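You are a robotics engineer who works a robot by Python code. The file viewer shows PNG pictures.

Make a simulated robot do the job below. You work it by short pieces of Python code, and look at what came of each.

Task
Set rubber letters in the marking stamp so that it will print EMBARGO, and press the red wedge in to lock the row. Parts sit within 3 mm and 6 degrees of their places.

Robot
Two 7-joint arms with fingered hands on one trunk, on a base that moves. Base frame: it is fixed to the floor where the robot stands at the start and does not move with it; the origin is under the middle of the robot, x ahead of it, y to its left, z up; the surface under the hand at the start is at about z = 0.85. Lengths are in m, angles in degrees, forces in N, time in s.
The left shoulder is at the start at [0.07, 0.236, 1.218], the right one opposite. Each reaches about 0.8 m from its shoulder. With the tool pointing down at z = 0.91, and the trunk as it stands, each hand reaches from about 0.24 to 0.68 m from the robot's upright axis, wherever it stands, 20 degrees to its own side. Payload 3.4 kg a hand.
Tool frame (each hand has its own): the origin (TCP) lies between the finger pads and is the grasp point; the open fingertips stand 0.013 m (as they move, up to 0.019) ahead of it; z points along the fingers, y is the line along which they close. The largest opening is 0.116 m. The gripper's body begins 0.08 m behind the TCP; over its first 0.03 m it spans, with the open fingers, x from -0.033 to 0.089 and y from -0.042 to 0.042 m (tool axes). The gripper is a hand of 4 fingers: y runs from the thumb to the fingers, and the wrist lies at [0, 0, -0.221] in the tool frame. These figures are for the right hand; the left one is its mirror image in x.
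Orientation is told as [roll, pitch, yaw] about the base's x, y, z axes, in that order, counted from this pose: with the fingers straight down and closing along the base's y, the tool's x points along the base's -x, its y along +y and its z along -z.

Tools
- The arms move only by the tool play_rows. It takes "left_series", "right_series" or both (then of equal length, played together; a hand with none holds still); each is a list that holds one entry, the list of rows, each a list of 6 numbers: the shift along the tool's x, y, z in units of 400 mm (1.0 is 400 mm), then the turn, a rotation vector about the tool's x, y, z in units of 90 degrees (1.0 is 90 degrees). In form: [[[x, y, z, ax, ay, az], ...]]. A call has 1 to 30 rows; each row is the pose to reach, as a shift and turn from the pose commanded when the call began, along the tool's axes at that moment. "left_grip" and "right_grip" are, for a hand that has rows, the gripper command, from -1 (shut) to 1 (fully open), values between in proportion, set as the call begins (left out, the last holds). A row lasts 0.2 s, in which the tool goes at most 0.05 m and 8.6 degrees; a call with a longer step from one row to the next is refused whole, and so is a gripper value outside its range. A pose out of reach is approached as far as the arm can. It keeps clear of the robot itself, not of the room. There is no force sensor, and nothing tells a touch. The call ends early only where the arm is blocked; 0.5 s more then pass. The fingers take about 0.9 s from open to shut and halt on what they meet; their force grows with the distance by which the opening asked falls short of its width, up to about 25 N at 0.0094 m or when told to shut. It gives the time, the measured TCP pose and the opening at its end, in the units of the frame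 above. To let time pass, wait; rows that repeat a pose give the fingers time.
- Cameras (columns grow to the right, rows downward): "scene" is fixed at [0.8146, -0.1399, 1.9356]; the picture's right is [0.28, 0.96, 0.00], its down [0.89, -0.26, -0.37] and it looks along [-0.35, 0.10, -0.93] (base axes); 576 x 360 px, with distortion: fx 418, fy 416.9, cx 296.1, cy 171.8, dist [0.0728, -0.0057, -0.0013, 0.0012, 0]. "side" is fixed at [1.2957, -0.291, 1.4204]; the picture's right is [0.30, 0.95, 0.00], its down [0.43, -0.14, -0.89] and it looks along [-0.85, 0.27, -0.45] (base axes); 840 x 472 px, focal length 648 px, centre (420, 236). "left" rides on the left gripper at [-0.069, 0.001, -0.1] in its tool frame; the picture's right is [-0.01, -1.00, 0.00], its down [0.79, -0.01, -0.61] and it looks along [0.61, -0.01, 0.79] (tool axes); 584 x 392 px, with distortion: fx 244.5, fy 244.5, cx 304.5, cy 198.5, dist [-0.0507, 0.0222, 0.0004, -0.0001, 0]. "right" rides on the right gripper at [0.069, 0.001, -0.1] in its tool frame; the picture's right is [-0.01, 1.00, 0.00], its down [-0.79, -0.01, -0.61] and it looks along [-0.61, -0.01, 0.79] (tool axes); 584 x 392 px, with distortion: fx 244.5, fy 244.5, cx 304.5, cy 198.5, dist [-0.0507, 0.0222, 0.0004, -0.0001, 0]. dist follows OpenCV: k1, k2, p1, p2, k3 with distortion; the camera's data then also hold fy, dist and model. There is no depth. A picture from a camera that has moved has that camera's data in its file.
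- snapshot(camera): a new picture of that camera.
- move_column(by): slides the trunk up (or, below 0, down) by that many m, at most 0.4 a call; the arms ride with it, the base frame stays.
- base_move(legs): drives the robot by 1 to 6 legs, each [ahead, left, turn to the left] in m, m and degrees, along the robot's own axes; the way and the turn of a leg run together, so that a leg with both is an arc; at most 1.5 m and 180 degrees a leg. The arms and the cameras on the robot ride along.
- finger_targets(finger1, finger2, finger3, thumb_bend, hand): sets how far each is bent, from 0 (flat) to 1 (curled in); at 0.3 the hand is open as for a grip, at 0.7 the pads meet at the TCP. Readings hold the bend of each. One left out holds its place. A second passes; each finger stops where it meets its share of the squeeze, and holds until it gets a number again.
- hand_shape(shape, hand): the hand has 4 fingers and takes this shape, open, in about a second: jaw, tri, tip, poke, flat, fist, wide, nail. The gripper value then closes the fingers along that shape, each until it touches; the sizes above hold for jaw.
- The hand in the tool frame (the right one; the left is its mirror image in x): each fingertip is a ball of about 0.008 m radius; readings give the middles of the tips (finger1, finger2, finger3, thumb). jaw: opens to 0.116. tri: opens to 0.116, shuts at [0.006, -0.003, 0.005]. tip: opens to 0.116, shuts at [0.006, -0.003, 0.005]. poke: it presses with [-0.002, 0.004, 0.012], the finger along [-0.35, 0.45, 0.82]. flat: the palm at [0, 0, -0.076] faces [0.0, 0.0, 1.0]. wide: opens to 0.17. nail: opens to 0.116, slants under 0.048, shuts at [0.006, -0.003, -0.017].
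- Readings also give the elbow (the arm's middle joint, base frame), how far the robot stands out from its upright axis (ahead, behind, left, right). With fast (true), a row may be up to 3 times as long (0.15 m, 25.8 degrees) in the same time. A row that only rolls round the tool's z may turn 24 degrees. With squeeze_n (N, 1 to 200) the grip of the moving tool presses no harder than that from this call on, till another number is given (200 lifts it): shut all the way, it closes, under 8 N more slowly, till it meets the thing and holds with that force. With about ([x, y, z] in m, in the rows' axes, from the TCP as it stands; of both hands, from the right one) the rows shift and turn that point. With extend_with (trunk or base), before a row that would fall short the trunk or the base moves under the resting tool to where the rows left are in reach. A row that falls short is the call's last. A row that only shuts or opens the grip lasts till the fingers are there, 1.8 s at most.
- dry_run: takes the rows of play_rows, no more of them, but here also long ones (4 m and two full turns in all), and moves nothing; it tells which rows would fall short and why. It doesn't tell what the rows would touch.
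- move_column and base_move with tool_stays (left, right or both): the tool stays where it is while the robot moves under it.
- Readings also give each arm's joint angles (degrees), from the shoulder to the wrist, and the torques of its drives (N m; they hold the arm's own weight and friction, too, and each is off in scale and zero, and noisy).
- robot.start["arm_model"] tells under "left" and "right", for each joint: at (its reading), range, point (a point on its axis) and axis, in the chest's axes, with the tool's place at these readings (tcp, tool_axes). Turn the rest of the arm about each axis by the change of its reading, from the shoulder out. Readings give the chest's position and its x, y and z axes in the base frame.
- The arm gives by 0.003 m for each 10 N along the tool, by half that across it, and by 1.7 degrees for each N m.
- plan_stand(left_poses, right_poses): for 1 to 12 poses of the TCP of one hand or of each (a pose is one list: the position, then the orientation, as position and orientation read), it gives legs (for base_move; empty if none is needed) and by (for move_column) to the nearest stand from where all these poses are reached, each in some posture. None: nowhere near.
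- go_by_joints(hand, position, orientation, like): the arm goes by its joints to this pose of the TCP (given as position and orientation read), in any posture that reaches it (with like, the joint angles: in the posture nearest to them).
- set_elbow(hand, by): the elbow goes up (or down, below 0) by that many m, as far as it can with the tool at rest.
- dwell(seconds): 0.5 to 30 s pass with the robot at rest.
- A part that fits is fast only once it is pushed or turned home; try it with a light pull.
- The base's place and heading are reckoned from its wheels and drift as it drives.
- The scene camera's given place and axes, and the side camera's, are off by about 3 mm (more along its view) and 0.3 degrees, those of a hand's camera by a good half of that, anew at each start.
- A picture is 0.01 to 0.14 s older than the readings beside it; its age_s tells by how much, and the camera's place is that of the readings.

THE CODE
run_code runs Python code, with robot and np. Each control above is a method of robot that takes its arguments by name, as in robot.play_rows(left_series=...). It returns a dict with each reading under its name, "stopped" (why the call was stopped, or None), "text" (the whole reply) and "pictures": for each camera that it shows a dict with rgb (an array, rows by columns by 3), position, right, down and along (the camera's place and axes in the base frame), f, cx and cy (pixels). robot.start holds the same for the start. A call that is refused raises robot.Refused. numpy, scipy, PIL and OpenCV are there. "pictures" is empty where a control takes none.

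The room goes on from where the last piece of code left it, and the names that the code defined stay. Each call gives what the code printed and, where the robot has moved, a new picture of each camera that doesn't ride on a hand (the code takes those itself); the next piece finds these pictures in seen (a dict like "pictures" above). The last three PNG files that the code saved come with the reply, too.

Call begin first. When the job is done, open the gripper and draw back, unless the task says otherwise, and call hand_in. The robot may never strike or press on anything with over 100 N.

Request:
begin()

```text
The code runs in /workdir/runs/start0.
time: 0.0
left_position: [0.3378, 0.3042, 1.1435]
left_orientation: [-0.2, 0.0, 0.0]
left_grip_width: 0.1159
left_shape: jaw
left_bend: [0.3, 0.3, 0.3, 0.3]
left_fingertips: [[-0.0185, 0.066, 0.0052], [0.0192, 0.0667, 0.0055], [0.0198, -0.0655, 0.0051], [-0.0181, -0.0654, 0.0042]]
left_joint angles: [2.5, 113.7, 19.8, 126.8, 122.1, -92.3, 131.2]
left_joint torques: [5.76, 6.0, 4.83, -2.74, -0.1, 0.06, -0.13]
left_elbow: [0.0927, 0.4807, 1.3342]
right_position: [0.348, -0.0129, 1.2185]
right_orientation: [0.0, 0.1, 0.0]
right_grip_width: 0.1158
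right_shape: jaw
right_bend: [0.3, 0.3, 0.3, 0.3]
right_fingertips: [[0.0188, 0.0665, 0.0048], [-0.0187, 0.0655, 0.0051], [-0.0184, -0.066, 0.0046], [0.0184, -0.0662, 0.0047]]
right_joint angles: [139.5, 19.7, -101.3, 99.2, -43.4, 90.4, 164.9]
right_joint torques: [10.87, 1.87, 2.86, -3.06, 0.02, -0.02, -0.07]
right_elbow: [0.2477, -0.3014, 1.4172]
trunk travel left (down, up): [-0.725, 0.215]
robot x, y, heading: [0.0011, 0.0004, -0.2]
stands out: [0.434, 0.263, 0.56, 0.361]
chest position: [0.0022, 0.0008, 1.2183]
chest axes: [[1.0, 0.0, -0.0019], [0.0, 1.0, -0.0011], [0.0019, 0.0011, 1.0]]
at 0 s; pictures: scene, side
```

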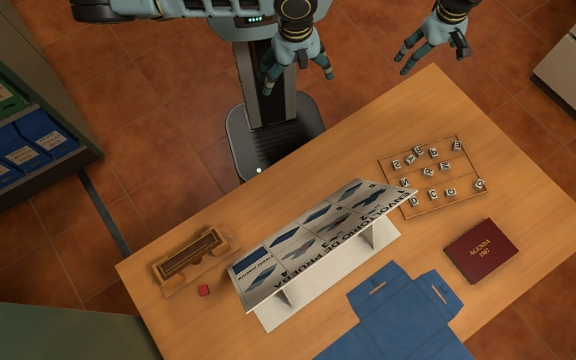

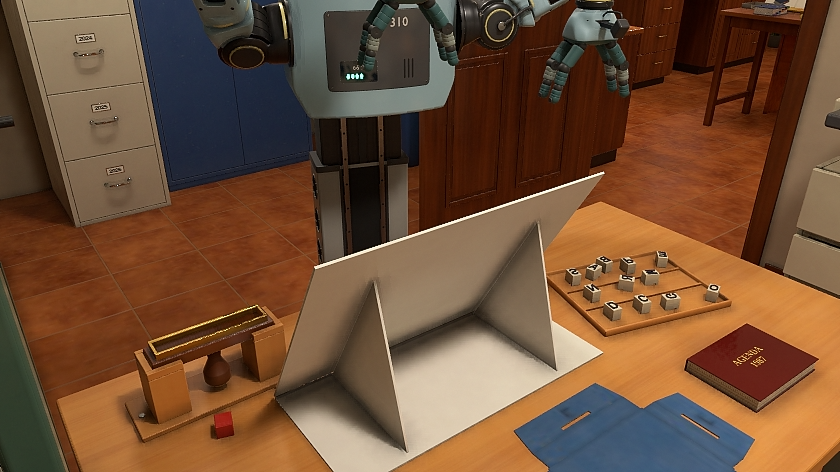

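```python
import numpy as np, cv2, os, json
from PIL import Image
print(robot.start.keys())
P=robot.start['pictures']
for k,v in P.items():
    print(k,{a:(b if a!='rgb' else b.shape) for a,b in v.items()})
print(robot.start['arm_model'])
def save(img,name,scale=1,box=None):
    if box is not None:
        img=img[box[1]:box[3],box[0]:box[2]]
    if scale!=1:
        img=cv2.resize(img,None,fx=scale,fy=scale,interpolation=cv2.INTER_CUBIC)
    Image.fromarray(img).save(name)
save(P['scene']['rgb'],'a.png',3)
l=robot.snapshot(camera='left'); r=robot.snapshot(camera='right')
print(l['text'])
save(l['pictures']['left']['rgb'],'l.png',2)
save(r['pictures']['right']['rgb'],'r.png',2)
print({a:(b if a!='rgb' else b.shape) for a,b in l['pictures']['left'].items()})
```

```text
dict_keys(['stopped', 'text', 'time', 'left_position', 'left_orientation', 'left_grip_width', 'left_shape', 'left_bend', 'left_fingertips', 'left_joint angles', 'left_joint torques', 'left_elbow', 'right_position', 'right_orientation', 'right_grip_width', 'right_shape', 'right_bend', 'right_fingertips', 'right_joint angles', 'right_joint torques', 'right_elbow', 'trunk travel left (down, up)', 'robot x, y, heading', 'stands out', 'chest position', 'chest axes', 'pictures', 'arm_model'])
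scene {'position': array([ 0.8146, -0.1399,  1.9356]), 'right': array([0.2815, 0.9596, 0.    ]), 'down': array([ 0.8932, -0.262 , -0.3655]), 'along': array([-0.3507,  0.1029, -0.9308]), 'f': 418.0, 'cx': 296.1, 'cy': 171.8, 'fy': 416.9, 'dist': array([ 0.0728, -0.0057, -0.0013,  0.0012,  0.    ]), 'model': 'radial', 'age_s': 0.046, 'rgb': (360, 576, 3)}
right {'position': array([ 0.2795, -0.0128,  1.3211]), 'right': array([1.1e-02, 1.0e+00, 2.0e-04]), 'down': array([ 0.7952, -0.0088,  0.6062]), 'along': array([ 0.6062, -0.0065, -0.7953]), 'f': 244.5, 'cx': 304.5, 'cy': 198.5, 'fy': 244.5, 'dist': array([-0.0507,  0.0222,  0.0004, -0.0001,  0.    ]), 'model': 'radial', 'age_s': 0.029, 'rgb': (392, 584, 3)}
left {'position': array([0.4054, 0.303 , 1.2458]), 'right': array([ 8.7e-03, -1.0e+00, -3.0e-04]), 'down': array([-0.7946, -0.0071,  0.607 ]), 'along': array([-0.6071, -0.005 , -0.7946]), 'f': 244.5, 'cx': 304.5, 'cy': 198.5, 'fy': 244.5, 'dist': array([-0.0507,  0.0222,  0.0004, -0.0001,  0.    ]), 'model': 'radial', 'age_s': 0.033, 'rgb': (392, 584, 3)}
side {'position': array([ 1.2957, -0.291 ,  1.4204]), 'right': array([0.3013, 0.9535, 0.    ]), 'down': array([ 0.433 , -0.1368, -0.8909]), 'along': array([-0.8495,  0.2685, -0.4541]), 'f': 648.4, 'cx': 420.0, 'cy': 236.0, 'age_s': 0.039, 'rgb': (472, 840, 3)}
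{'left': {'at': [2.47, 113.67, 19.79, 126.78, 122.05, -92.28, 131.17], 'range': [[-66.0, 170.0], [-23.0, 147.0], [-147.0, 147.0], [2.0, 144.0], [-164.0, 164.0], [-115.0, 115.0], [-172.0, 172.0]], 'point': [[0.0677, 0.1679, 0.0004], [0.0677, 0.2348, 0.0005], [0.0662, 0.3099, 0.0335], [0.0893, 0.4812, 0.1205], [0.1779, 0.4361, 0.1398], [0.3332, 0.3005, 0.1483], [0.3333, 0.3005, 0.0933]], 'axis': [[0.0, -1.0, -0.0011], [0.999, 0.0, 0.045], [0.0181, -0.9155, -0.402], [0.377, 0.3786, -0.8453], [-0.7525, 0.6573, -0.0412], [-0.6577, -0.7533, -0.0029], [-0.0031, -0.0012, 1.0]], 'slides': [False, False, False, False, False, False, False], 'tcp': [0.3339, 0.3007, -0.0731], 'tool_axes': [[-1.0, -0.0008, -0.0031], [-0.0008, 1.0, 0.0012], [0.0031, 0.0012, -1.0]]}, 'right': {'at': [139.53, 19.65, -101.31, 99.17, -43.38, 90.4, 164.91], 'range': [[-66.0, 170.0], [-23.0, 147.0], [-147.0, 147.0], [2.0, 144.0], [-164.0, 164.0], [-115.0, 115.0], [-172.0, 172.0]], 'point': [[0.0677, -0.1705, 0.0], [0.0677, -0.2374, 0.0], [0.1177, -0.2651, 0.0588], [0.2449, -0.3031, 0.1997], [0.2892, -0.2147, 0.2215], [0.3431, -0.0155, 0.2234], [0.3432, -0.0154, 0.1684]], 'axis': [[0.0, -1.0, -0.0011], [0.762, 0.0007, -0.6475], [0.6098, -0.3371, 0.7173], [-0.7045, 0.184, 0.6854], [0.2612, 0.9652, 0.0094], [-0.9653, 0.2612, -0.0019], [0.0025, 0.0018, -1.0]], 'slides': [False, False, False, False, False, False, False], 'tcp': [0.3436, -0.0151, 0.002], 'tool_axes': [[-1.0, 0.0008, -0.0025], [0.0008, 1.0, 0.0018], [0.0025, 0.0018, -1.0]]}}
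taken
{'position': array([0.4054, 0.303 , 1.2458]), 'right': array([ 8.7e-03, -1.0e+00, -3.0e-04]), 'down': array([-0.7946, -0.0071,  0.607 ]), 'along': array([-0.6071, -0.005 , -0.7946]), 'f': 244.5, 'cx': 304.5, 'cy': 198.5, 'fy': 244.5, 'dist': array([-0.0507,  0.0222,  0.0004, -0.0001,  0.    ]), 'model': 'radial', 'age_s': 0.033, 'rgb': (392, 584, 3)}
at 0 s; pictures: a.png, l.png, r.png
```

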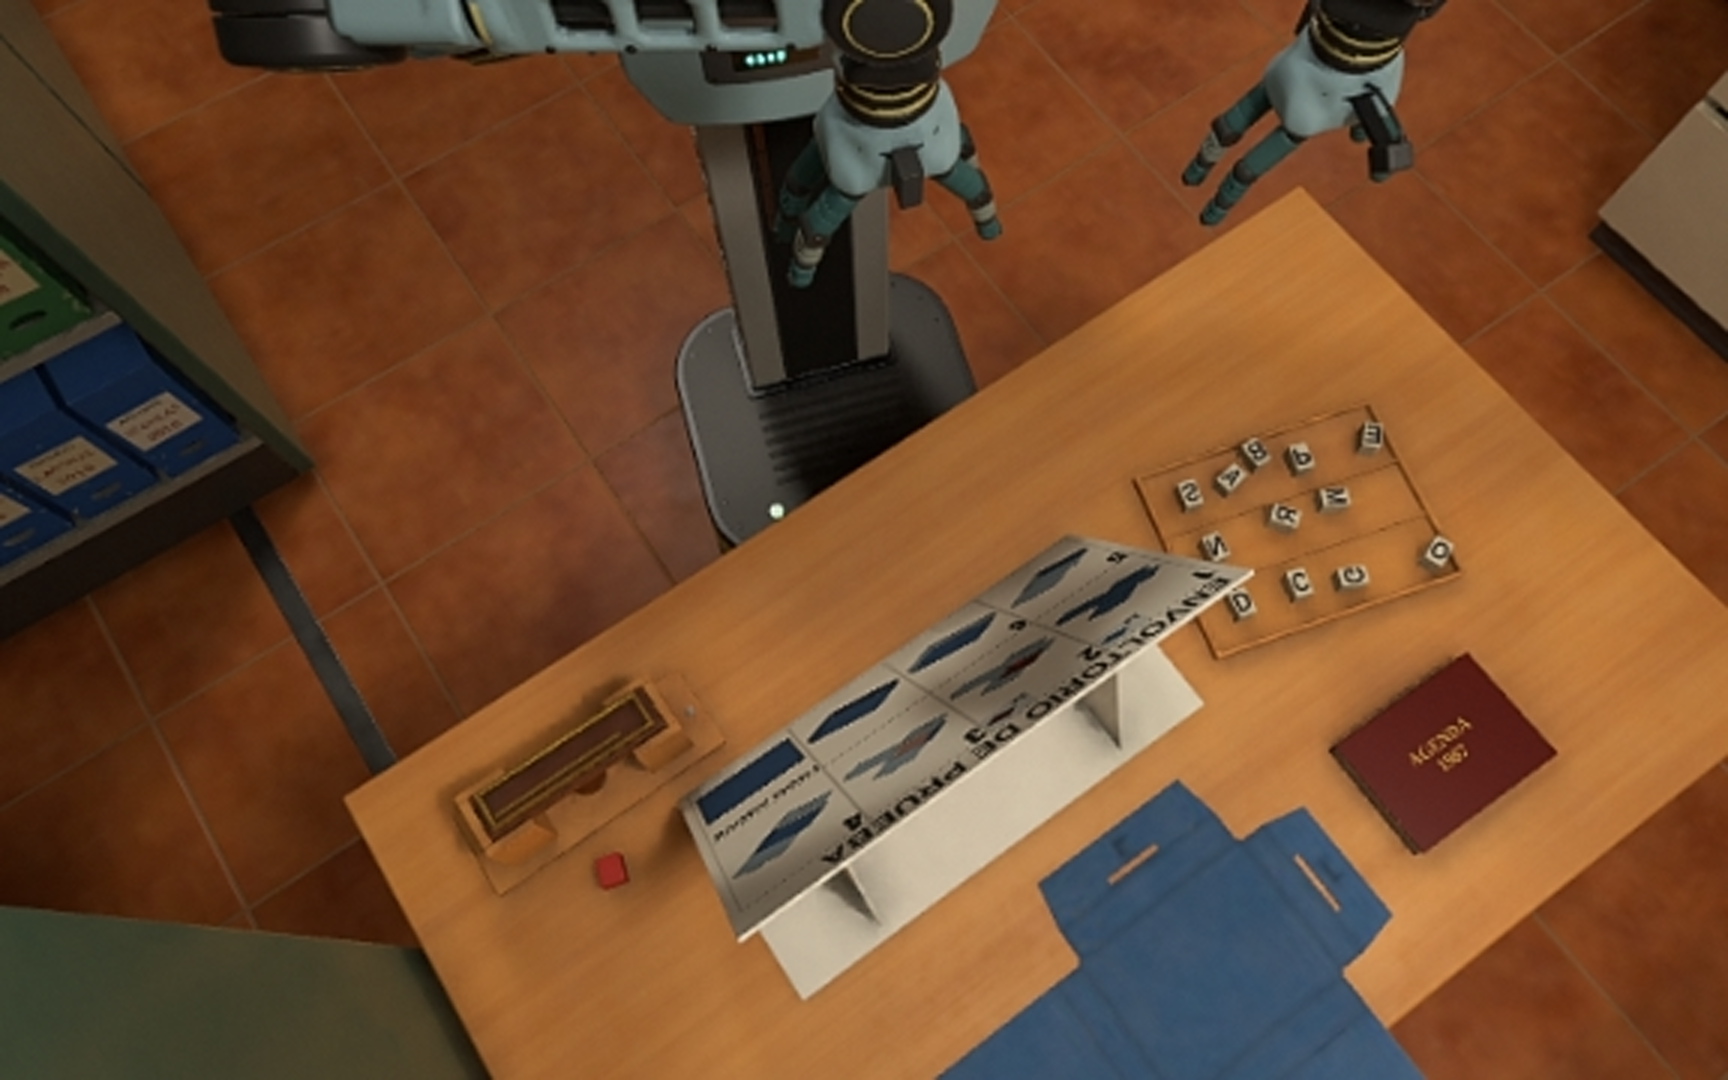

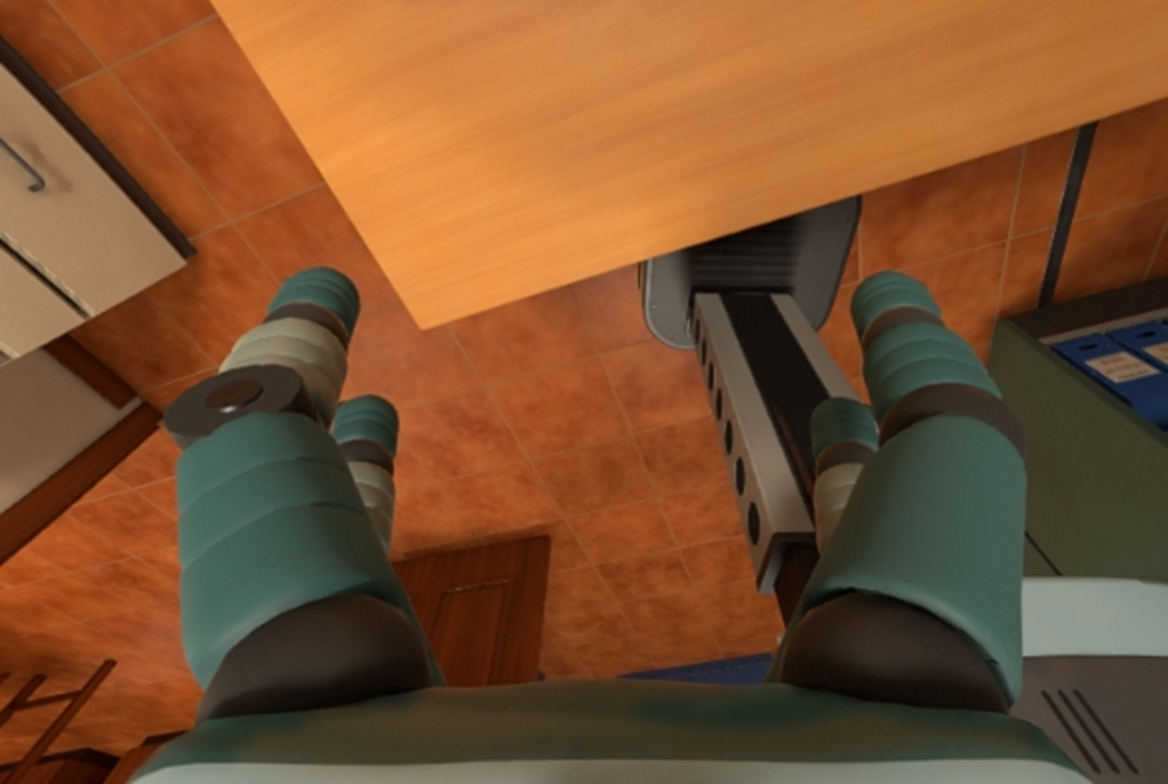

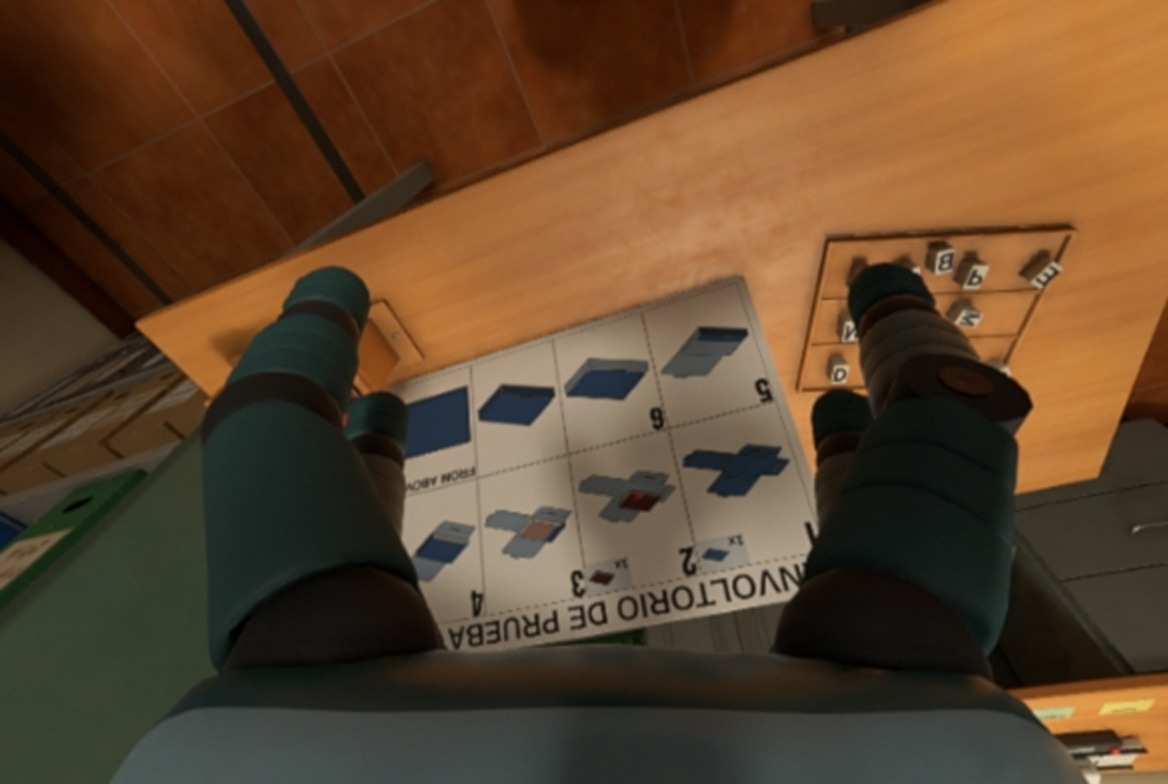

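```python
from scipy.spatial.transform import Rotation as Rot
def camK(c):
    return np.array([[c['f'],0,c['cx']],[0,c.get('fy',c['f']),c['cy']],[0,0,1.]]), np.array(c.get('dist',np.zeros(5)),float)
def camR(c): return np.array([c['right'],c['down'],c['along']],float).T
def ray(c,uv):
    K,d=camK(c)
    p=cv2.undistortPointsIter(np.array([[uv]],float),K,d,None,None,(3,50,1e-9))[0,0]
    v=camR(c)@np.array([p[0],p[1],1.]); return v/np.linalg.norm(v)
def bp(c,uv,z):
    v=ray(c,uv); o=np.array(c['position']); return o+v*(z-o[2])/v[2]
def proj(c,X):
    K,d=camK(c); X=np.atleast_2d(np.array(X,float))
    Y=(X-c['position'])@camR(c)
    return cv2.projectPoints(Y,np.zeros(3),np.zeros(3),K,d)[0][:,0]
def tri(obs):
    A=np.zeros((3,3));b=np.zeros(3)
    for c,uv in obs:
        v=ray(c,uv);M=np.eye(3)-np.outer(v,v);A+=M;b+=M@c['position']
    X=np.linalg.solve(A,b)
    return X,[np.round(proj(c,X)[0]-uv,1) for c,uv in obs]
np.set_printoptions(precision=4,suppress=True,linewidth=160)
sc,sd=P['scene'],P['side']
for n,a,b in [('tablecorner R',(345/3,799/3),(57,399)),('table L',(1300/3,187/3),(602,202)),('wedge',(611/3,868/3),(223,418)),
 ('placard top L',(1253/3,572/3),(605,173)),('placard top R',(740/3,938/3),(315,267)),('E',(1373/3,434/3),(662,254)),('O',(1440/3,550/3),(713,287)),('D',(1242/3,602/3),(612,306)),('S',(1189/3,493/3),(572,270))]:
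    print(n,tri([(sc,a),(sd,b)]))
save(sd['rgb'],'a.png',5,(110,290,310,450))
save(sd['rgb'],'b.png',5,(540,235,750,345))
save(sc['rgb'],'c.png',8,(140,210,250,310))
```

```text
tablecorner R (array([ 0.5216, -0.5407,  0.8417]), [array([-2.4,  0.7]), array([4.8, 0. ])])
table L (array([0.1693, 0.4893, 0.8377]), [array([-0.9, -0. ]), array([ 1.3, -0.1])])
wedge (array([ 0.6448, -0.3335,  0.8598]), [array([-2.1,  0.4]), array([ 4.2, -0. ])])
placard top L (array([0.614 , 0.1797, 1.1094]), [array([-0.8, -0.1]), array([ 1.4, -0.2])])
placard top R (array([ 0.7479, -0.2202,  1.1096]), [array([-2. ,  0.2]), array([3.9, 0.1])])
E (array([0.4595, 0.4289, 0.8679]), [array([-1.3, -0.2]), array([ 2. , -0.2])])
O (array([0.5817, 0.4371, 0.869 ]), [array([-1.3, -0.2]), array([ 2.2, -0.2])])
D (array([0.5779, 0.2525, 0.8663]), [array([-1.3, -0.2]), array([ 2.3, -0.2])])
S (array([0.4687, 0.2437, 0.8722]), [array([-1.4, -0.1]), array([ 2.3, -0.2])])
at 0 s; pictures: a.png, b.png, c.png
```

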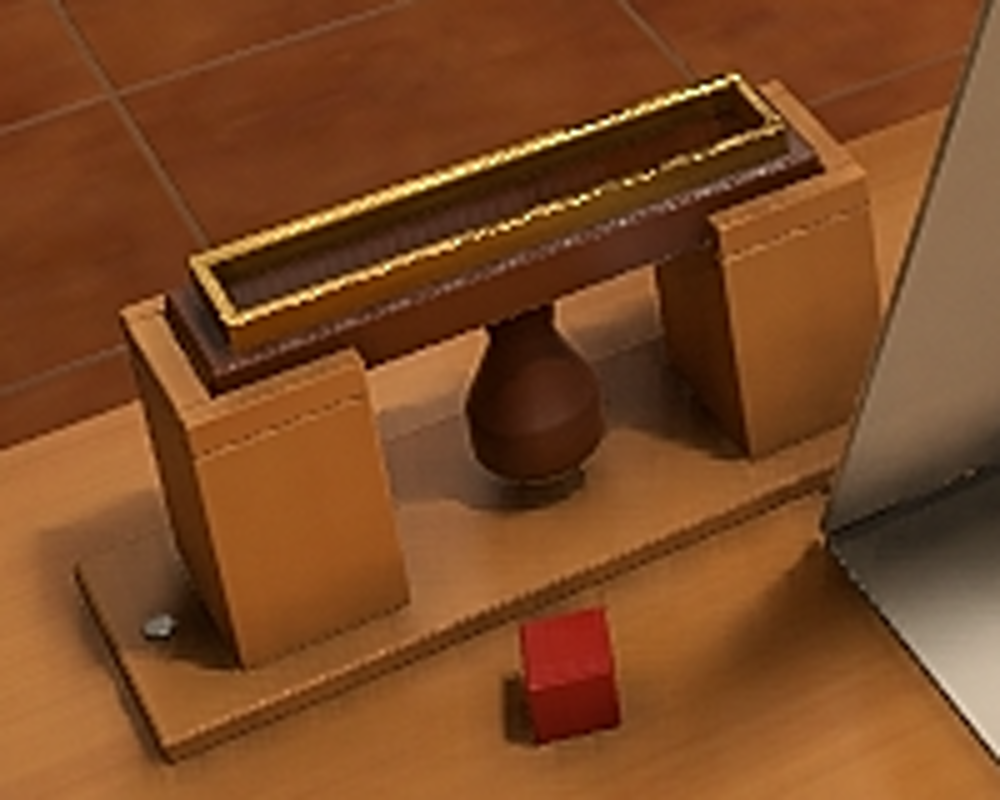

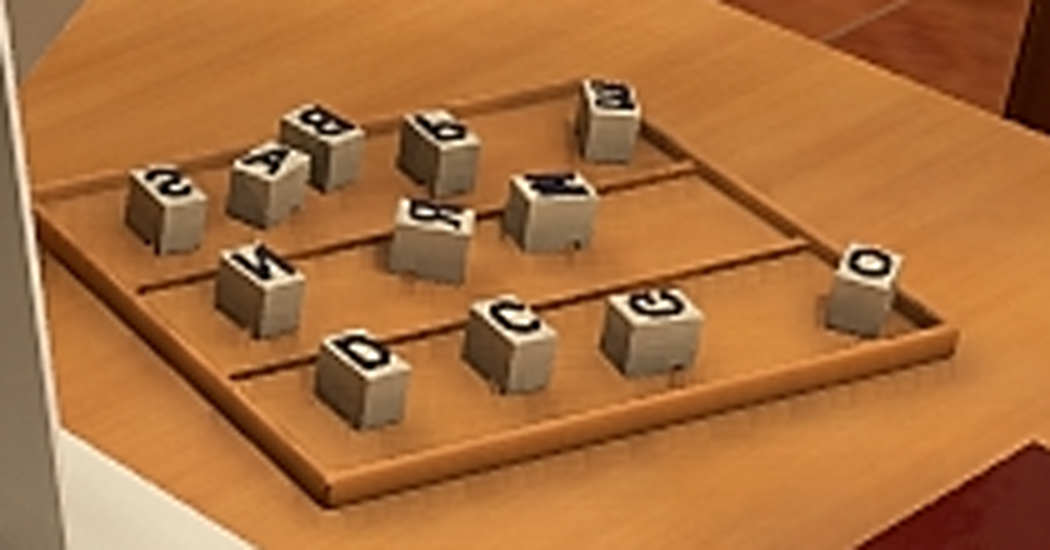

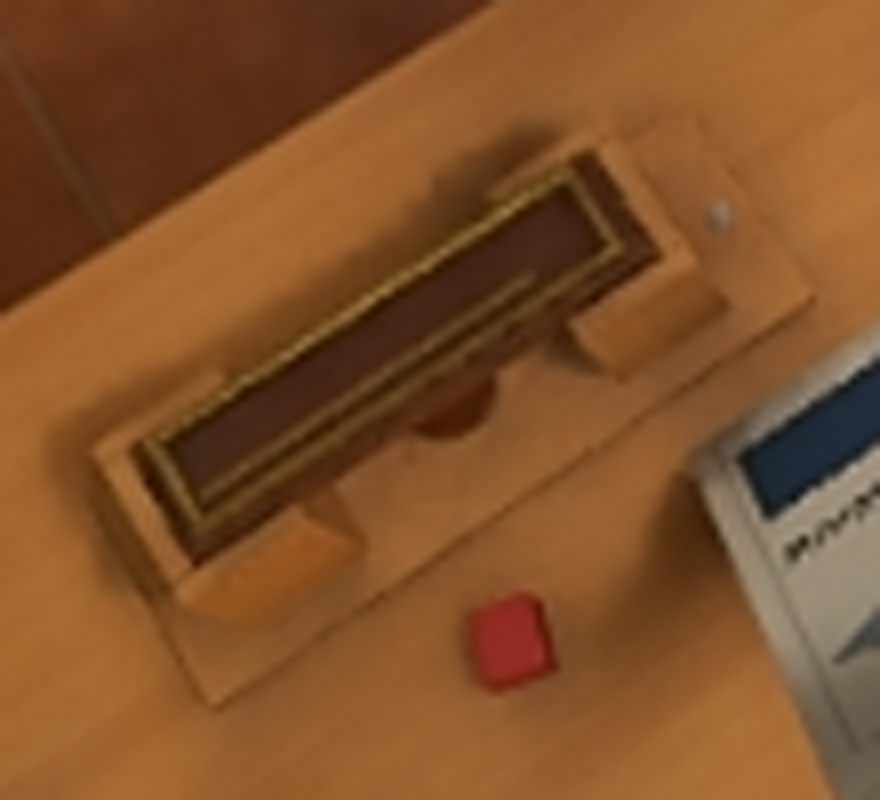

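```python
R0=np.diag([-1.,1,-1])
def ori2R(o): return Rot.from_euler('xyz',o,degrees=True).as_matrix()@R0
def R2ori(R): return Rot.from_matrix(R@R0.T).as_euler('xyz',degrees=True)
S={'last':robot.start}
def upd(r):
    if 'left_position' in r: S['last']=r
    if r.get('stopped'): print('STOPPED:',r['stopped'])
    return r
def pose(h):
    r=S['last']; return np.array(r[h+'_position'],float), ori2R(r[h+'_orientation'])
def mkrows(p0,Ra,wps,step=0.03,ang=7.0):
    rows=[];pp,Rp=p0,Ra
    for p,R in wps:
        p=np.array(p,float)
        rv=Rot.from_matrix(Rp.T@R).as_rotvec()
        n=max(1,int(np.ceil(np.linalg.norm(p-pp)/step)),int(np.ceil(np.degrees(np.linalg.norm(rv))/ang)))
        for i in range(1,n+1):
            t=i/n; q=pp+(p-pp)*t; Q=Rp@Rot.from_rotvec(rv*t).as_matrix()
            rows.append((q,Q))
        pp,Rp=p,R
    return rows
def rel(p0,Ra,rows):
    return [[float(v) for v in list(Ra.T@(q-p0)/0.4)+list(Rot.from_matrix(Ra.T@Q).as_rotvec()/(np.pi/2))] for q,Q in rows]
def dry(h,wps):
    p0,Ra=pose(h)
    rows=mkrows(p0,Ra,wps,0.1,20)
    r=robot.dry_run(**{h+'_series':[rel(p0,Ra,rows)]})
    return r['text']
for lp,rp in [([[0.58,0.437,0.87,0,0,0],[0.46,0.43,0.87,0,0,90],[0.58,0.437,0.97,0,0,-90]],[[0.645,-0.335,0.86,0,0,-70],[0.59,-0.43,0.95,0,0,-71],[0.59,-0.43,1.03,0,0,-71]])]:
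    print(robot.plan_stand(left_poses=lp,right_poses=rp)['text'])
for n,a,b in [('rim RL',(140+140/8,210+440/8),(110+192/5,290+262/5)),('rim RF',(140+202/8,210+527/8),(110+235/5,290+322/5)),('rim LL',(140+572/8,210+168/8),(110+738/5,290+76/5)),('rim LF',(140+625/8,210+248/8),(110+783/5,290+126/5)),
  ('placard bot R',(140+692/8,210+468/8),(110+828/5,290+535/5))]:
    print(n,tri([(sc,np.array(a)-0.5),(sd,np.array(b)-0.5)]))
print(bp(sc,(1065/3,537/3),0.85))
```

```text
legs: [[0.15, 0.0, 0.0]]
by: 0.0
rim RL (array([ 0.5714, -0.4107,  0.9397]), [array([-1.6,  0.4]), array([3.2, 0.1])])
rim RF (array([ 0.6013, -0.3985,  0.9402]), [array([-2.1,  0.5]), array([4.1, 0.1])])
rim LL (array([ 0.5277, -0.2743,  0.9404]), [array([-1.7,  0.2]), array([3.2, 0.1])])
rim LF (array([ 0.5561, -0.2647,  0.9405]), [array([-1.9,  0.2]), array([3.6, 0.1])])
placard bot R (array([ 0.6073, -0.2694,  0.846 ]), [array([-1.3,  0.2]), array([ 2.6, -0. ])])
[0.4721 0.1304 0.85  ]
at 0 s; pictures: scene, side
```

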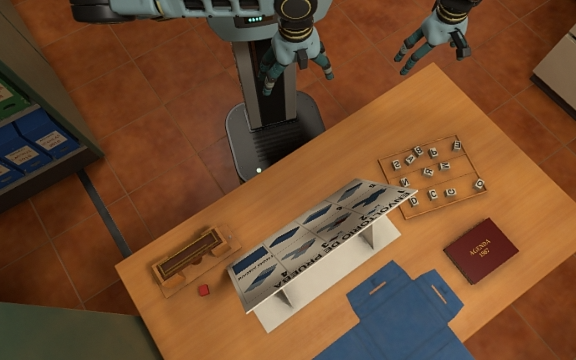

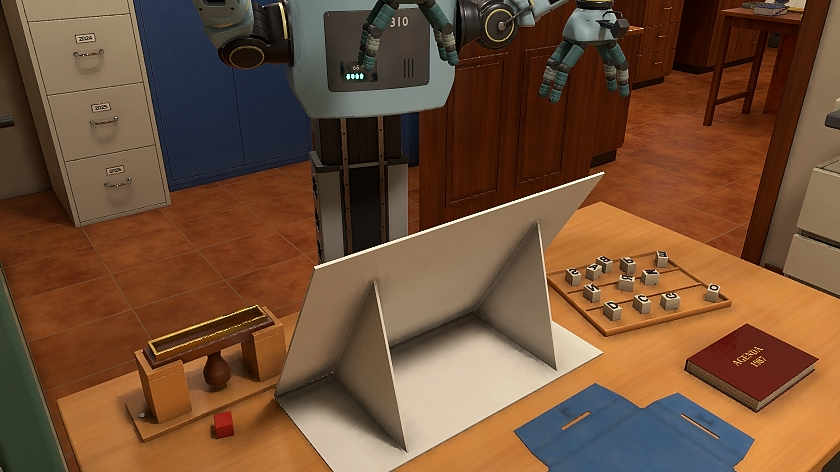

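```python
r=upd(robot.base_move(legs=[[0.13,0,0]]))
print(r['text'])
```

```text
time: 1.9
left_position: [0.4697, 0.3053, 1.1417]
left_orientation: [-0.2, 0.1, 0.3]
left_grip_width: 0.1159
left_shape: jaw
left_bend: [0.3, 0.3, 0.3, 0.3]
left_fingertips: [[-0.0185, 0.066, 0.0052], [0.0192, 0.0667, 0.0055], [0.0198, -0.0655, 0.0051], [-0.0181, -0.0654, 0.0042]]
left_joint angles: [2.3, 113.7, 19.8, 126.7, 122.1, -92.3, 131.1]
left_joint torques: [6.27, 5.85, 4.76, -2.56, -0.15, -0.04, -0.1]
left_elbow: [0.2227, 0.4833, 1.3397]
right_position: [0.4812, -0.011, 1.2172]
right_orientation: [-0.1, 0.3, 0.1]
right_grip_width: 0.1158
right_shape: jaw
right_bend: [0.3, 0.3, 0.3, 0.3]
right_fingertips: [[0.0188, 0.0665, 0.0048], [-0.0187, 0.0655, 0.0051], [-0.0184, -0.066, 0.0046], [0.0184, -0.0662, 0.0047]]
right_joint angles: [139.5, 19.6, -101.4, 99.1, -43.4, 90.5, 164.8]
right_joint torques: [11.85, 2.05, 3.31, -2.88, 0.12, -0.08, -0.05]
right_elbow: [0.379, -0.2999, 1.4195]
trunk travel left (down, up): [-0.725, 0.215]
robot x, y, heading: [0.13, 0.0045, 0.2]
stands out: [0.436, 0.263, 0.56, 0.361]
chest position: [0.1344, 0.0029, 1.2182]
chest axes: [[1.0, 0.0023, -0.0034], [-0.0023, 1.0, -0.001], [0.0034, 0.0011, 1.0]]
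at 2 s; pictures: scene, side
```

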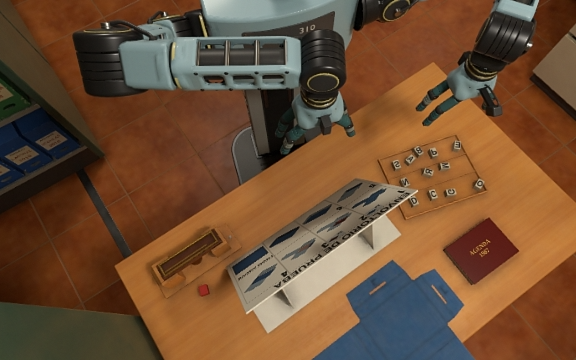

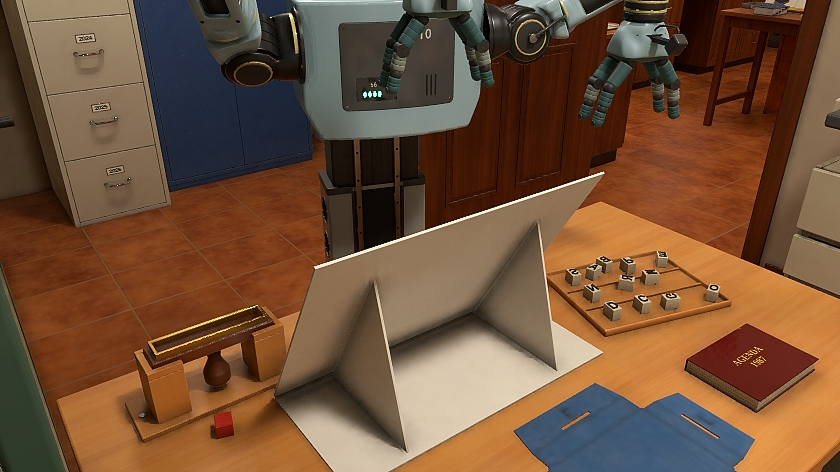

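```python
TH=np.radians(18.9); U=np.array([np.cos(TH),np.sin(TH),0]); V=np.array([-np.sin(TH),np.cos(TH),0]); Z=np.array([0,0,1.])
def uvz(u,v,z): return U*u+V*v+Z*z
def touv(p): return np.array([p@U,p@V,p[2]])
def Rd(yaw,tilt=0): # tilt about tool y
    return ori2R([0,0,yaw])@Rot.from_euler('y',tilt,degrees=True).as_matrix()
def play(h,rows,grip=None,**kw):
    r=None
    while rows:
        p0,Ra=pose(h)
        ch,rows=rows[:30],rows[30:]
        a={h+'_series':[rel(p0,Ra,ch)]}
        if grip is not None: a[h+'_grip']=float(grip)
        r=upd(robot.play_rows(**a,**kw))
        if r.get('stopped'): break
    return r
def move(h,wps,step=0.03,ang=7.0,grip=None,quiet=False,**kw):
    p0,Ra=pose(h)
    r=play(h,mkrows(p0,Ra,wps,step,ang),grip,**kw)
    p,R=pose(h)
    if not quiet: print(h,'pos',p,'err mm',np.round((p-wps[-1][0])*1e3,1),'rot err',np.round(Rot.from_matrix(R@wps[-1][1].T).as_rotvec(degrees=True),2),'w',r[h+'_grip_width'],'q',r[h+'_joint angles'])
    return r
SH={}
def snap(h,name=None,scale=2,box=None):
    r=robot.snapshot(camera=h); c=r['pictures'][h]
    if h in('left','right'):
        c['tcp']=pose(h)
    if name:
        SH[name]=c; save(c['rgb'],name+'.png',scale,box)
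    return c
print(dry('right',[(uvz(0.42,-0.3,1.2),Rd(50)),(uvz(0.424,-0.47,1.08),Rd(108.9))]))
r=move('right',[(uvz(0.42,-0.3,1.2),Rd(50)),(uvz(0.424,-0.47,1.08),Rd(108.9))])
print(r['text'])
c=snap('right','s1')
```

```text
every row is in reach
right fingertips at the last pose, as now bent (base frame): [[0.494, -0.348, 1.077], [0.481, -0.312, 1.077], [0.606, -0.269, 1.077], [0.618, -0.305, 1.077]]
right pos [ 0.5513 -0.3089  1.0791] err mm [-2.1 -1.6 -0.9] rot err [ 0.1  -0.28 -0.2 ] w 0.1158 q [114.3, 72.4, -101.9, 113.6, -78.9, 97.1, 22.6]
time: 6.5
left_position: [0.466, 0.3035, 1.1441]
left_orientation: [-0.1, 0.0, 0.3]
left_grip_width: 0.1159
left_shape: jaw
left_bend: [0.3, 0.3, 0.3, 0.3]
left_fingertips: [[-0.0185, 0.066, 0.0052], [0.0192, 0.0667, 0.0055], [0.0198, -0.0655, 0.0051], [-0.0181, -0.0654, 0.0042]]
left_joint angles: [2.5, 113.6, 19.7, 126.8, 122.1, -92.3, 131.1]
left_joint torques: [5.78, 6.02, 4.86, -2.77, -0.07, 0.04, -0.12]
left_elbow: [0.2227, 0.4833, 1.3397]
right_position: [0.5513, -0.3089, 1.0791]
right_orientation: [-0.3, 0.0, 108.7]
right_grip_width: 0.1158
right_shape: jaw
right_bend: [0.3, 0.3, 0.3, 0.3]
right_fingertips: [[0.0188, 0.0665, 0.0048], [-0.0187, 0.0655, 0.0051], [-0.0184, -0.066, 0.0046], [0.0184, -0.0662, 0.0047]]
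right_joint angles: [114.3, 72.4, -101.9, 113.6, -78.9, 97.1, 22.6]
right_joint torques: [10.93, -2.84, 4.28, -0.12, 0.0, -0.01, -0.03]
right_elbow: [0.3038, -0.489, 1.2586]
right joints allow a turn about the tool's z of: [150.0, -190.0]
trunk travel left (down, up): [-0.725, 0.215]
robot x, y, heading: [0.13, 0.0045, 0.2]
stands out: [0.5, 0.263, 0.559, 0.556]
chest position: [0.1315, 0.0011, 1.219]
chest axes: [[1.0, 0.0023, -0.0018], [-0.0023, 1.0, 0.0], [0.0018, 0.0, 1.0]]
at 7 s; pictures: scene, side, s1.png
```

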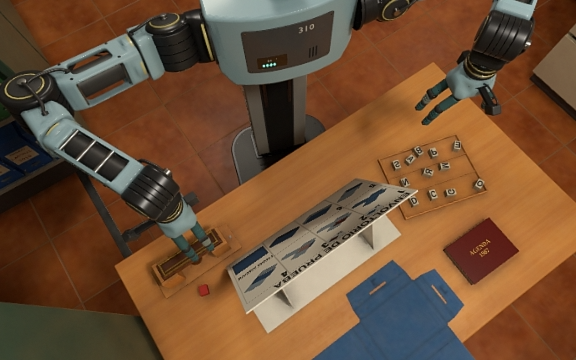

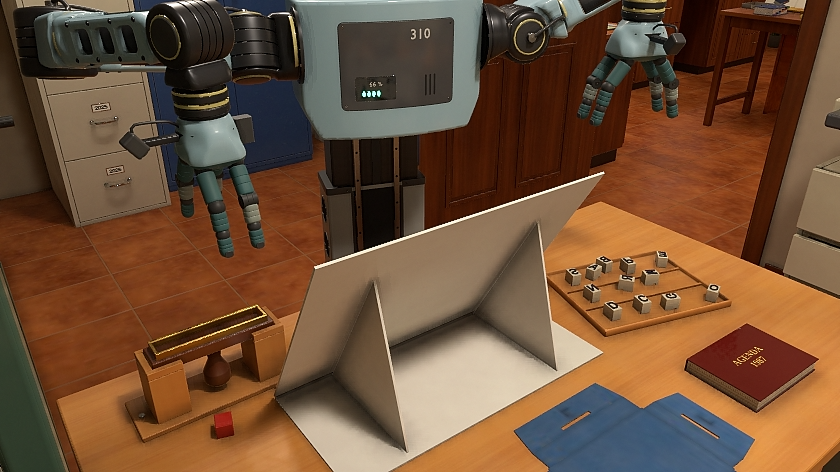

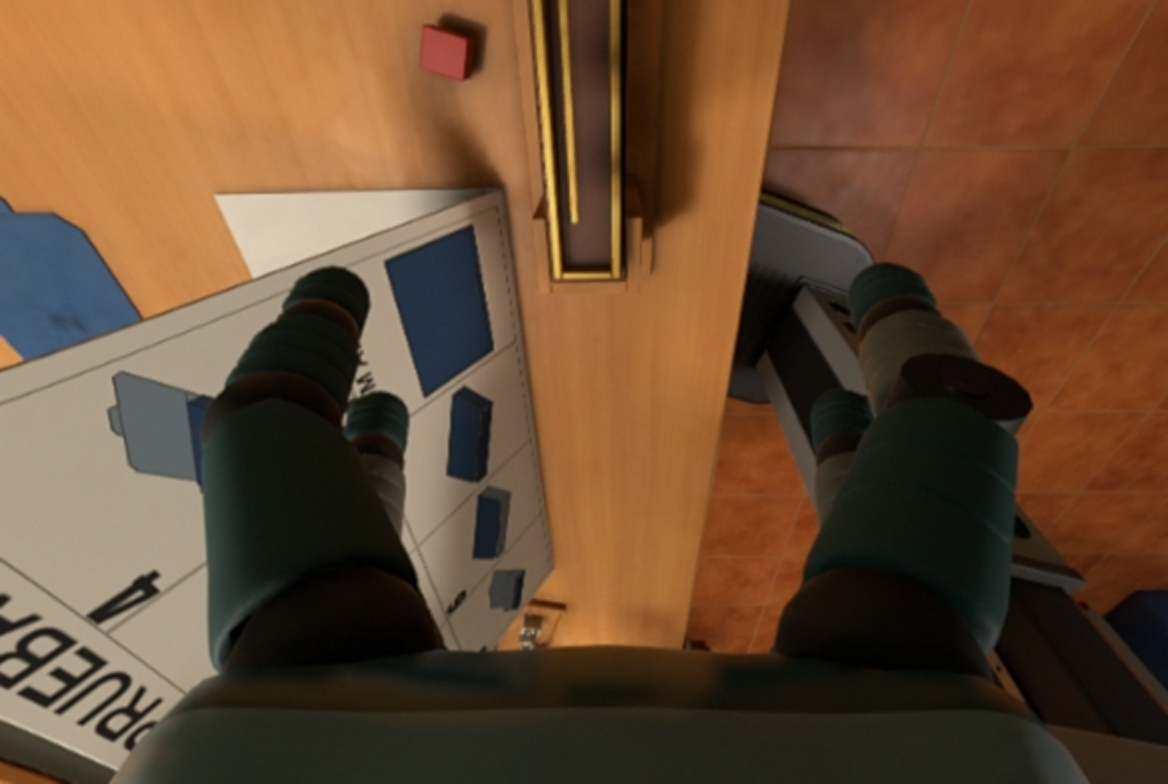

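```python
r=move('right',[(uvz(0.424,-0.535,0.985),Rd(108.9))])
c=snap('right','s2')
r=move('right',[(uvz(0.424,-0.49,0.985),Rd(108.9,30))])
c=snap('right','s3')
print(c['position'],c['along'])
```

```text
right pos [ 0.5713 -0.369   0.9883] err mm [-3.1 -0.2  3.3] rot err [-0.19  0.25  0.3 ] w 0.1158 q [103.5, 76.0, -106.7, 106.2, -87.9, 85.9, 10.5]
right pos [ 0.5605 -0.3255  0.9842] err mm [ 0.6  0.7 -0.8] rot err [-0.04 -0.2  -0.1 ] w 0.1158 q [104.4, 61.8, -114.0, 123.3, -112.8, 97.1, 42.7]
[ 0.5631 -0.3361  1.1069] [-0.0341  0.1251 -0.9916]
at 9 s; pictures: scene, side, s2.png, s3.png
```

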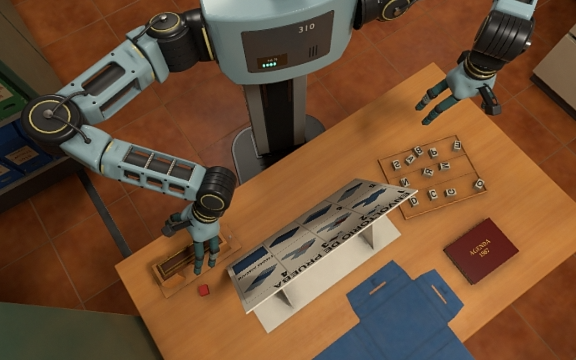

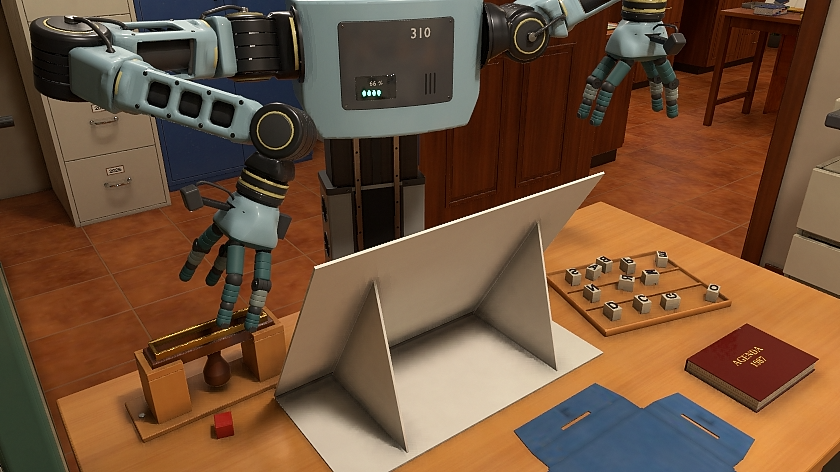

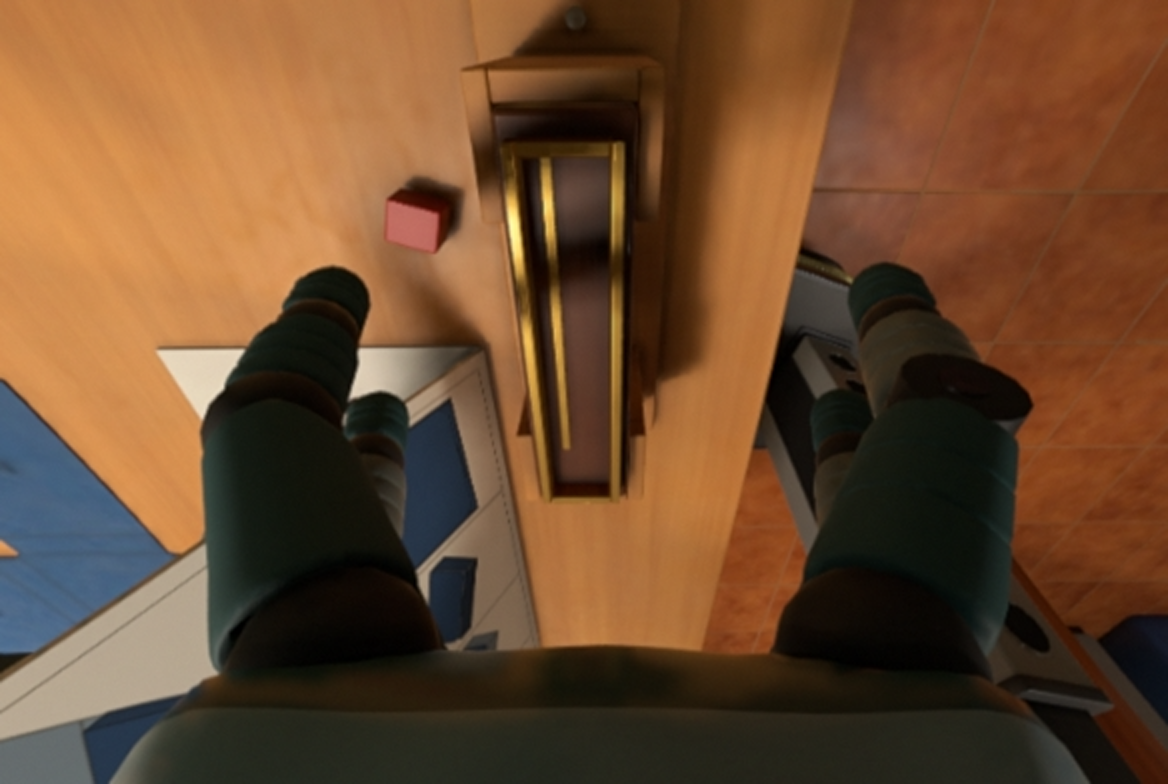

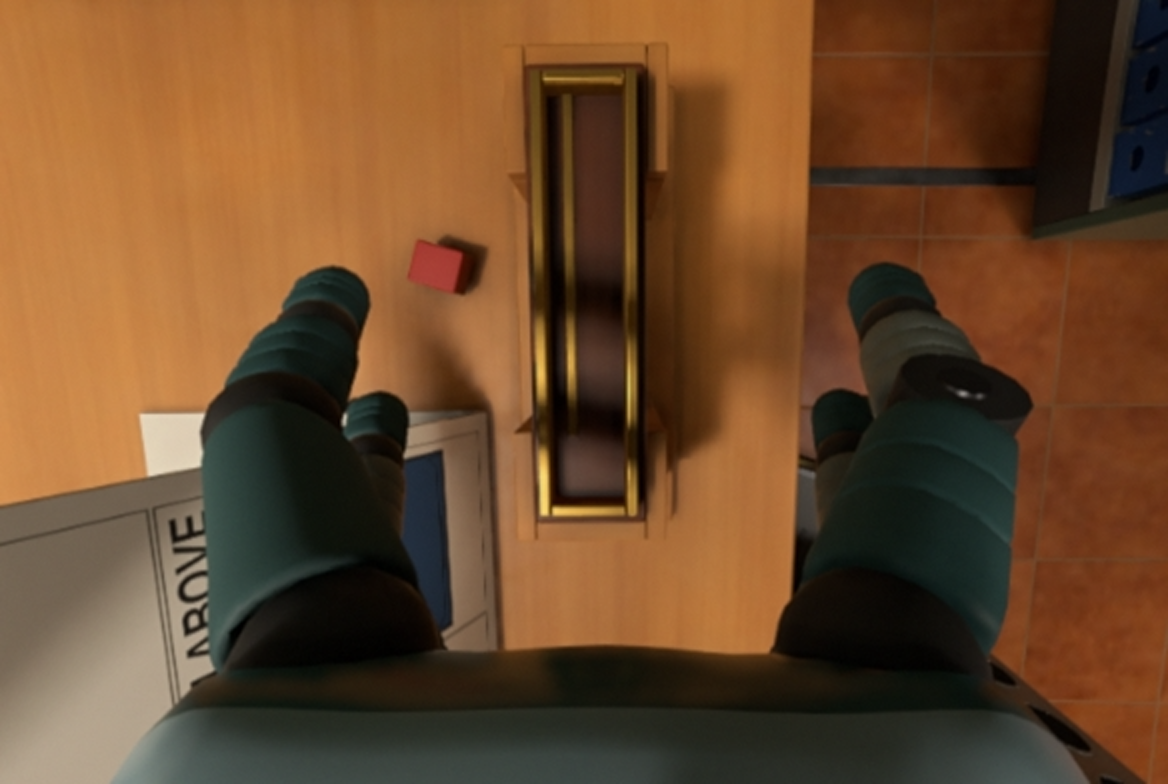

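```python
def crop(c,box,scale,name,grid=True,gamma=1.0):
    img=c['rgb'][box[1]:box[3],box[0]:box[2]]
    if gamma!=1: img=(255*(img/255.)**gamma).astype(np.uint8)
    img=cv2.resize(img,None,fx=scale,fy=scale,interpolation=cv2.INTER_CUBIC)
    img=np.ascontiguousarray(img)
    if grid:
        for x in range((box[0]//10+1)*10,box[2],10):
            X=int((x-box[0]+0.5)*scale); cv2.line(img,(X,0),(X,8),(255,255,255),1); cv2.putText(img,str(x),(X-12,20),0,0.38,(255,255,255),1)
        for y in range((box[1]//10+1)*10,box[3],10):
            Y=int((y-box[1]+0.5)*scale); cv2.line(img,(0,Y),(8,Y),(255,255,255),1); cv2.putText(img,str(y),(10,Y+4),0,0.38,(255,255,255),1)
    if name: Image.fromarray(img).save(name)
    return img
a=crop(SH['s2'],(180,20,340,260),4,None,gamma=0.7); b=crop(SH['s3'],(190,25,350,265),4,None,gamma=0.7)
Image.fromarray(np.hstack([a,b])).save('a.png')
print(dry('right',[(uvz(0.424,-0.50,1.0),Rd(108.9)),(uvz(0.39,-0.51,0.985),Rd(18.9))]))
r=move('right',[(uvz(0.424,-0.50,1.0),Rd(108.9)),(uvz(0.40,-0.52,0.985),Rd(18.9))])
c=snap('right','s4')
```

```text
every row is in reach
right fingertips at the last pose, as now bent (base frame): [[0.496, -0.3, 0.98], [0.532, -0.288, 0.98], [0.575, -0.413, 0.98], [0.539, -0.425, 0.98]]
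right pos [ 0.5475 -0.3627  0.9845] err mm [ 0.6 -0.3 -0.5] rot err [ 0.16  0.16 -0.1 ] w 0.1158 q [101.6, 80.4, -105.0, 112.7, -89.5, 85.8, 103.4]
at 14 s; pictures: scene, side, a.png, s4.png
```

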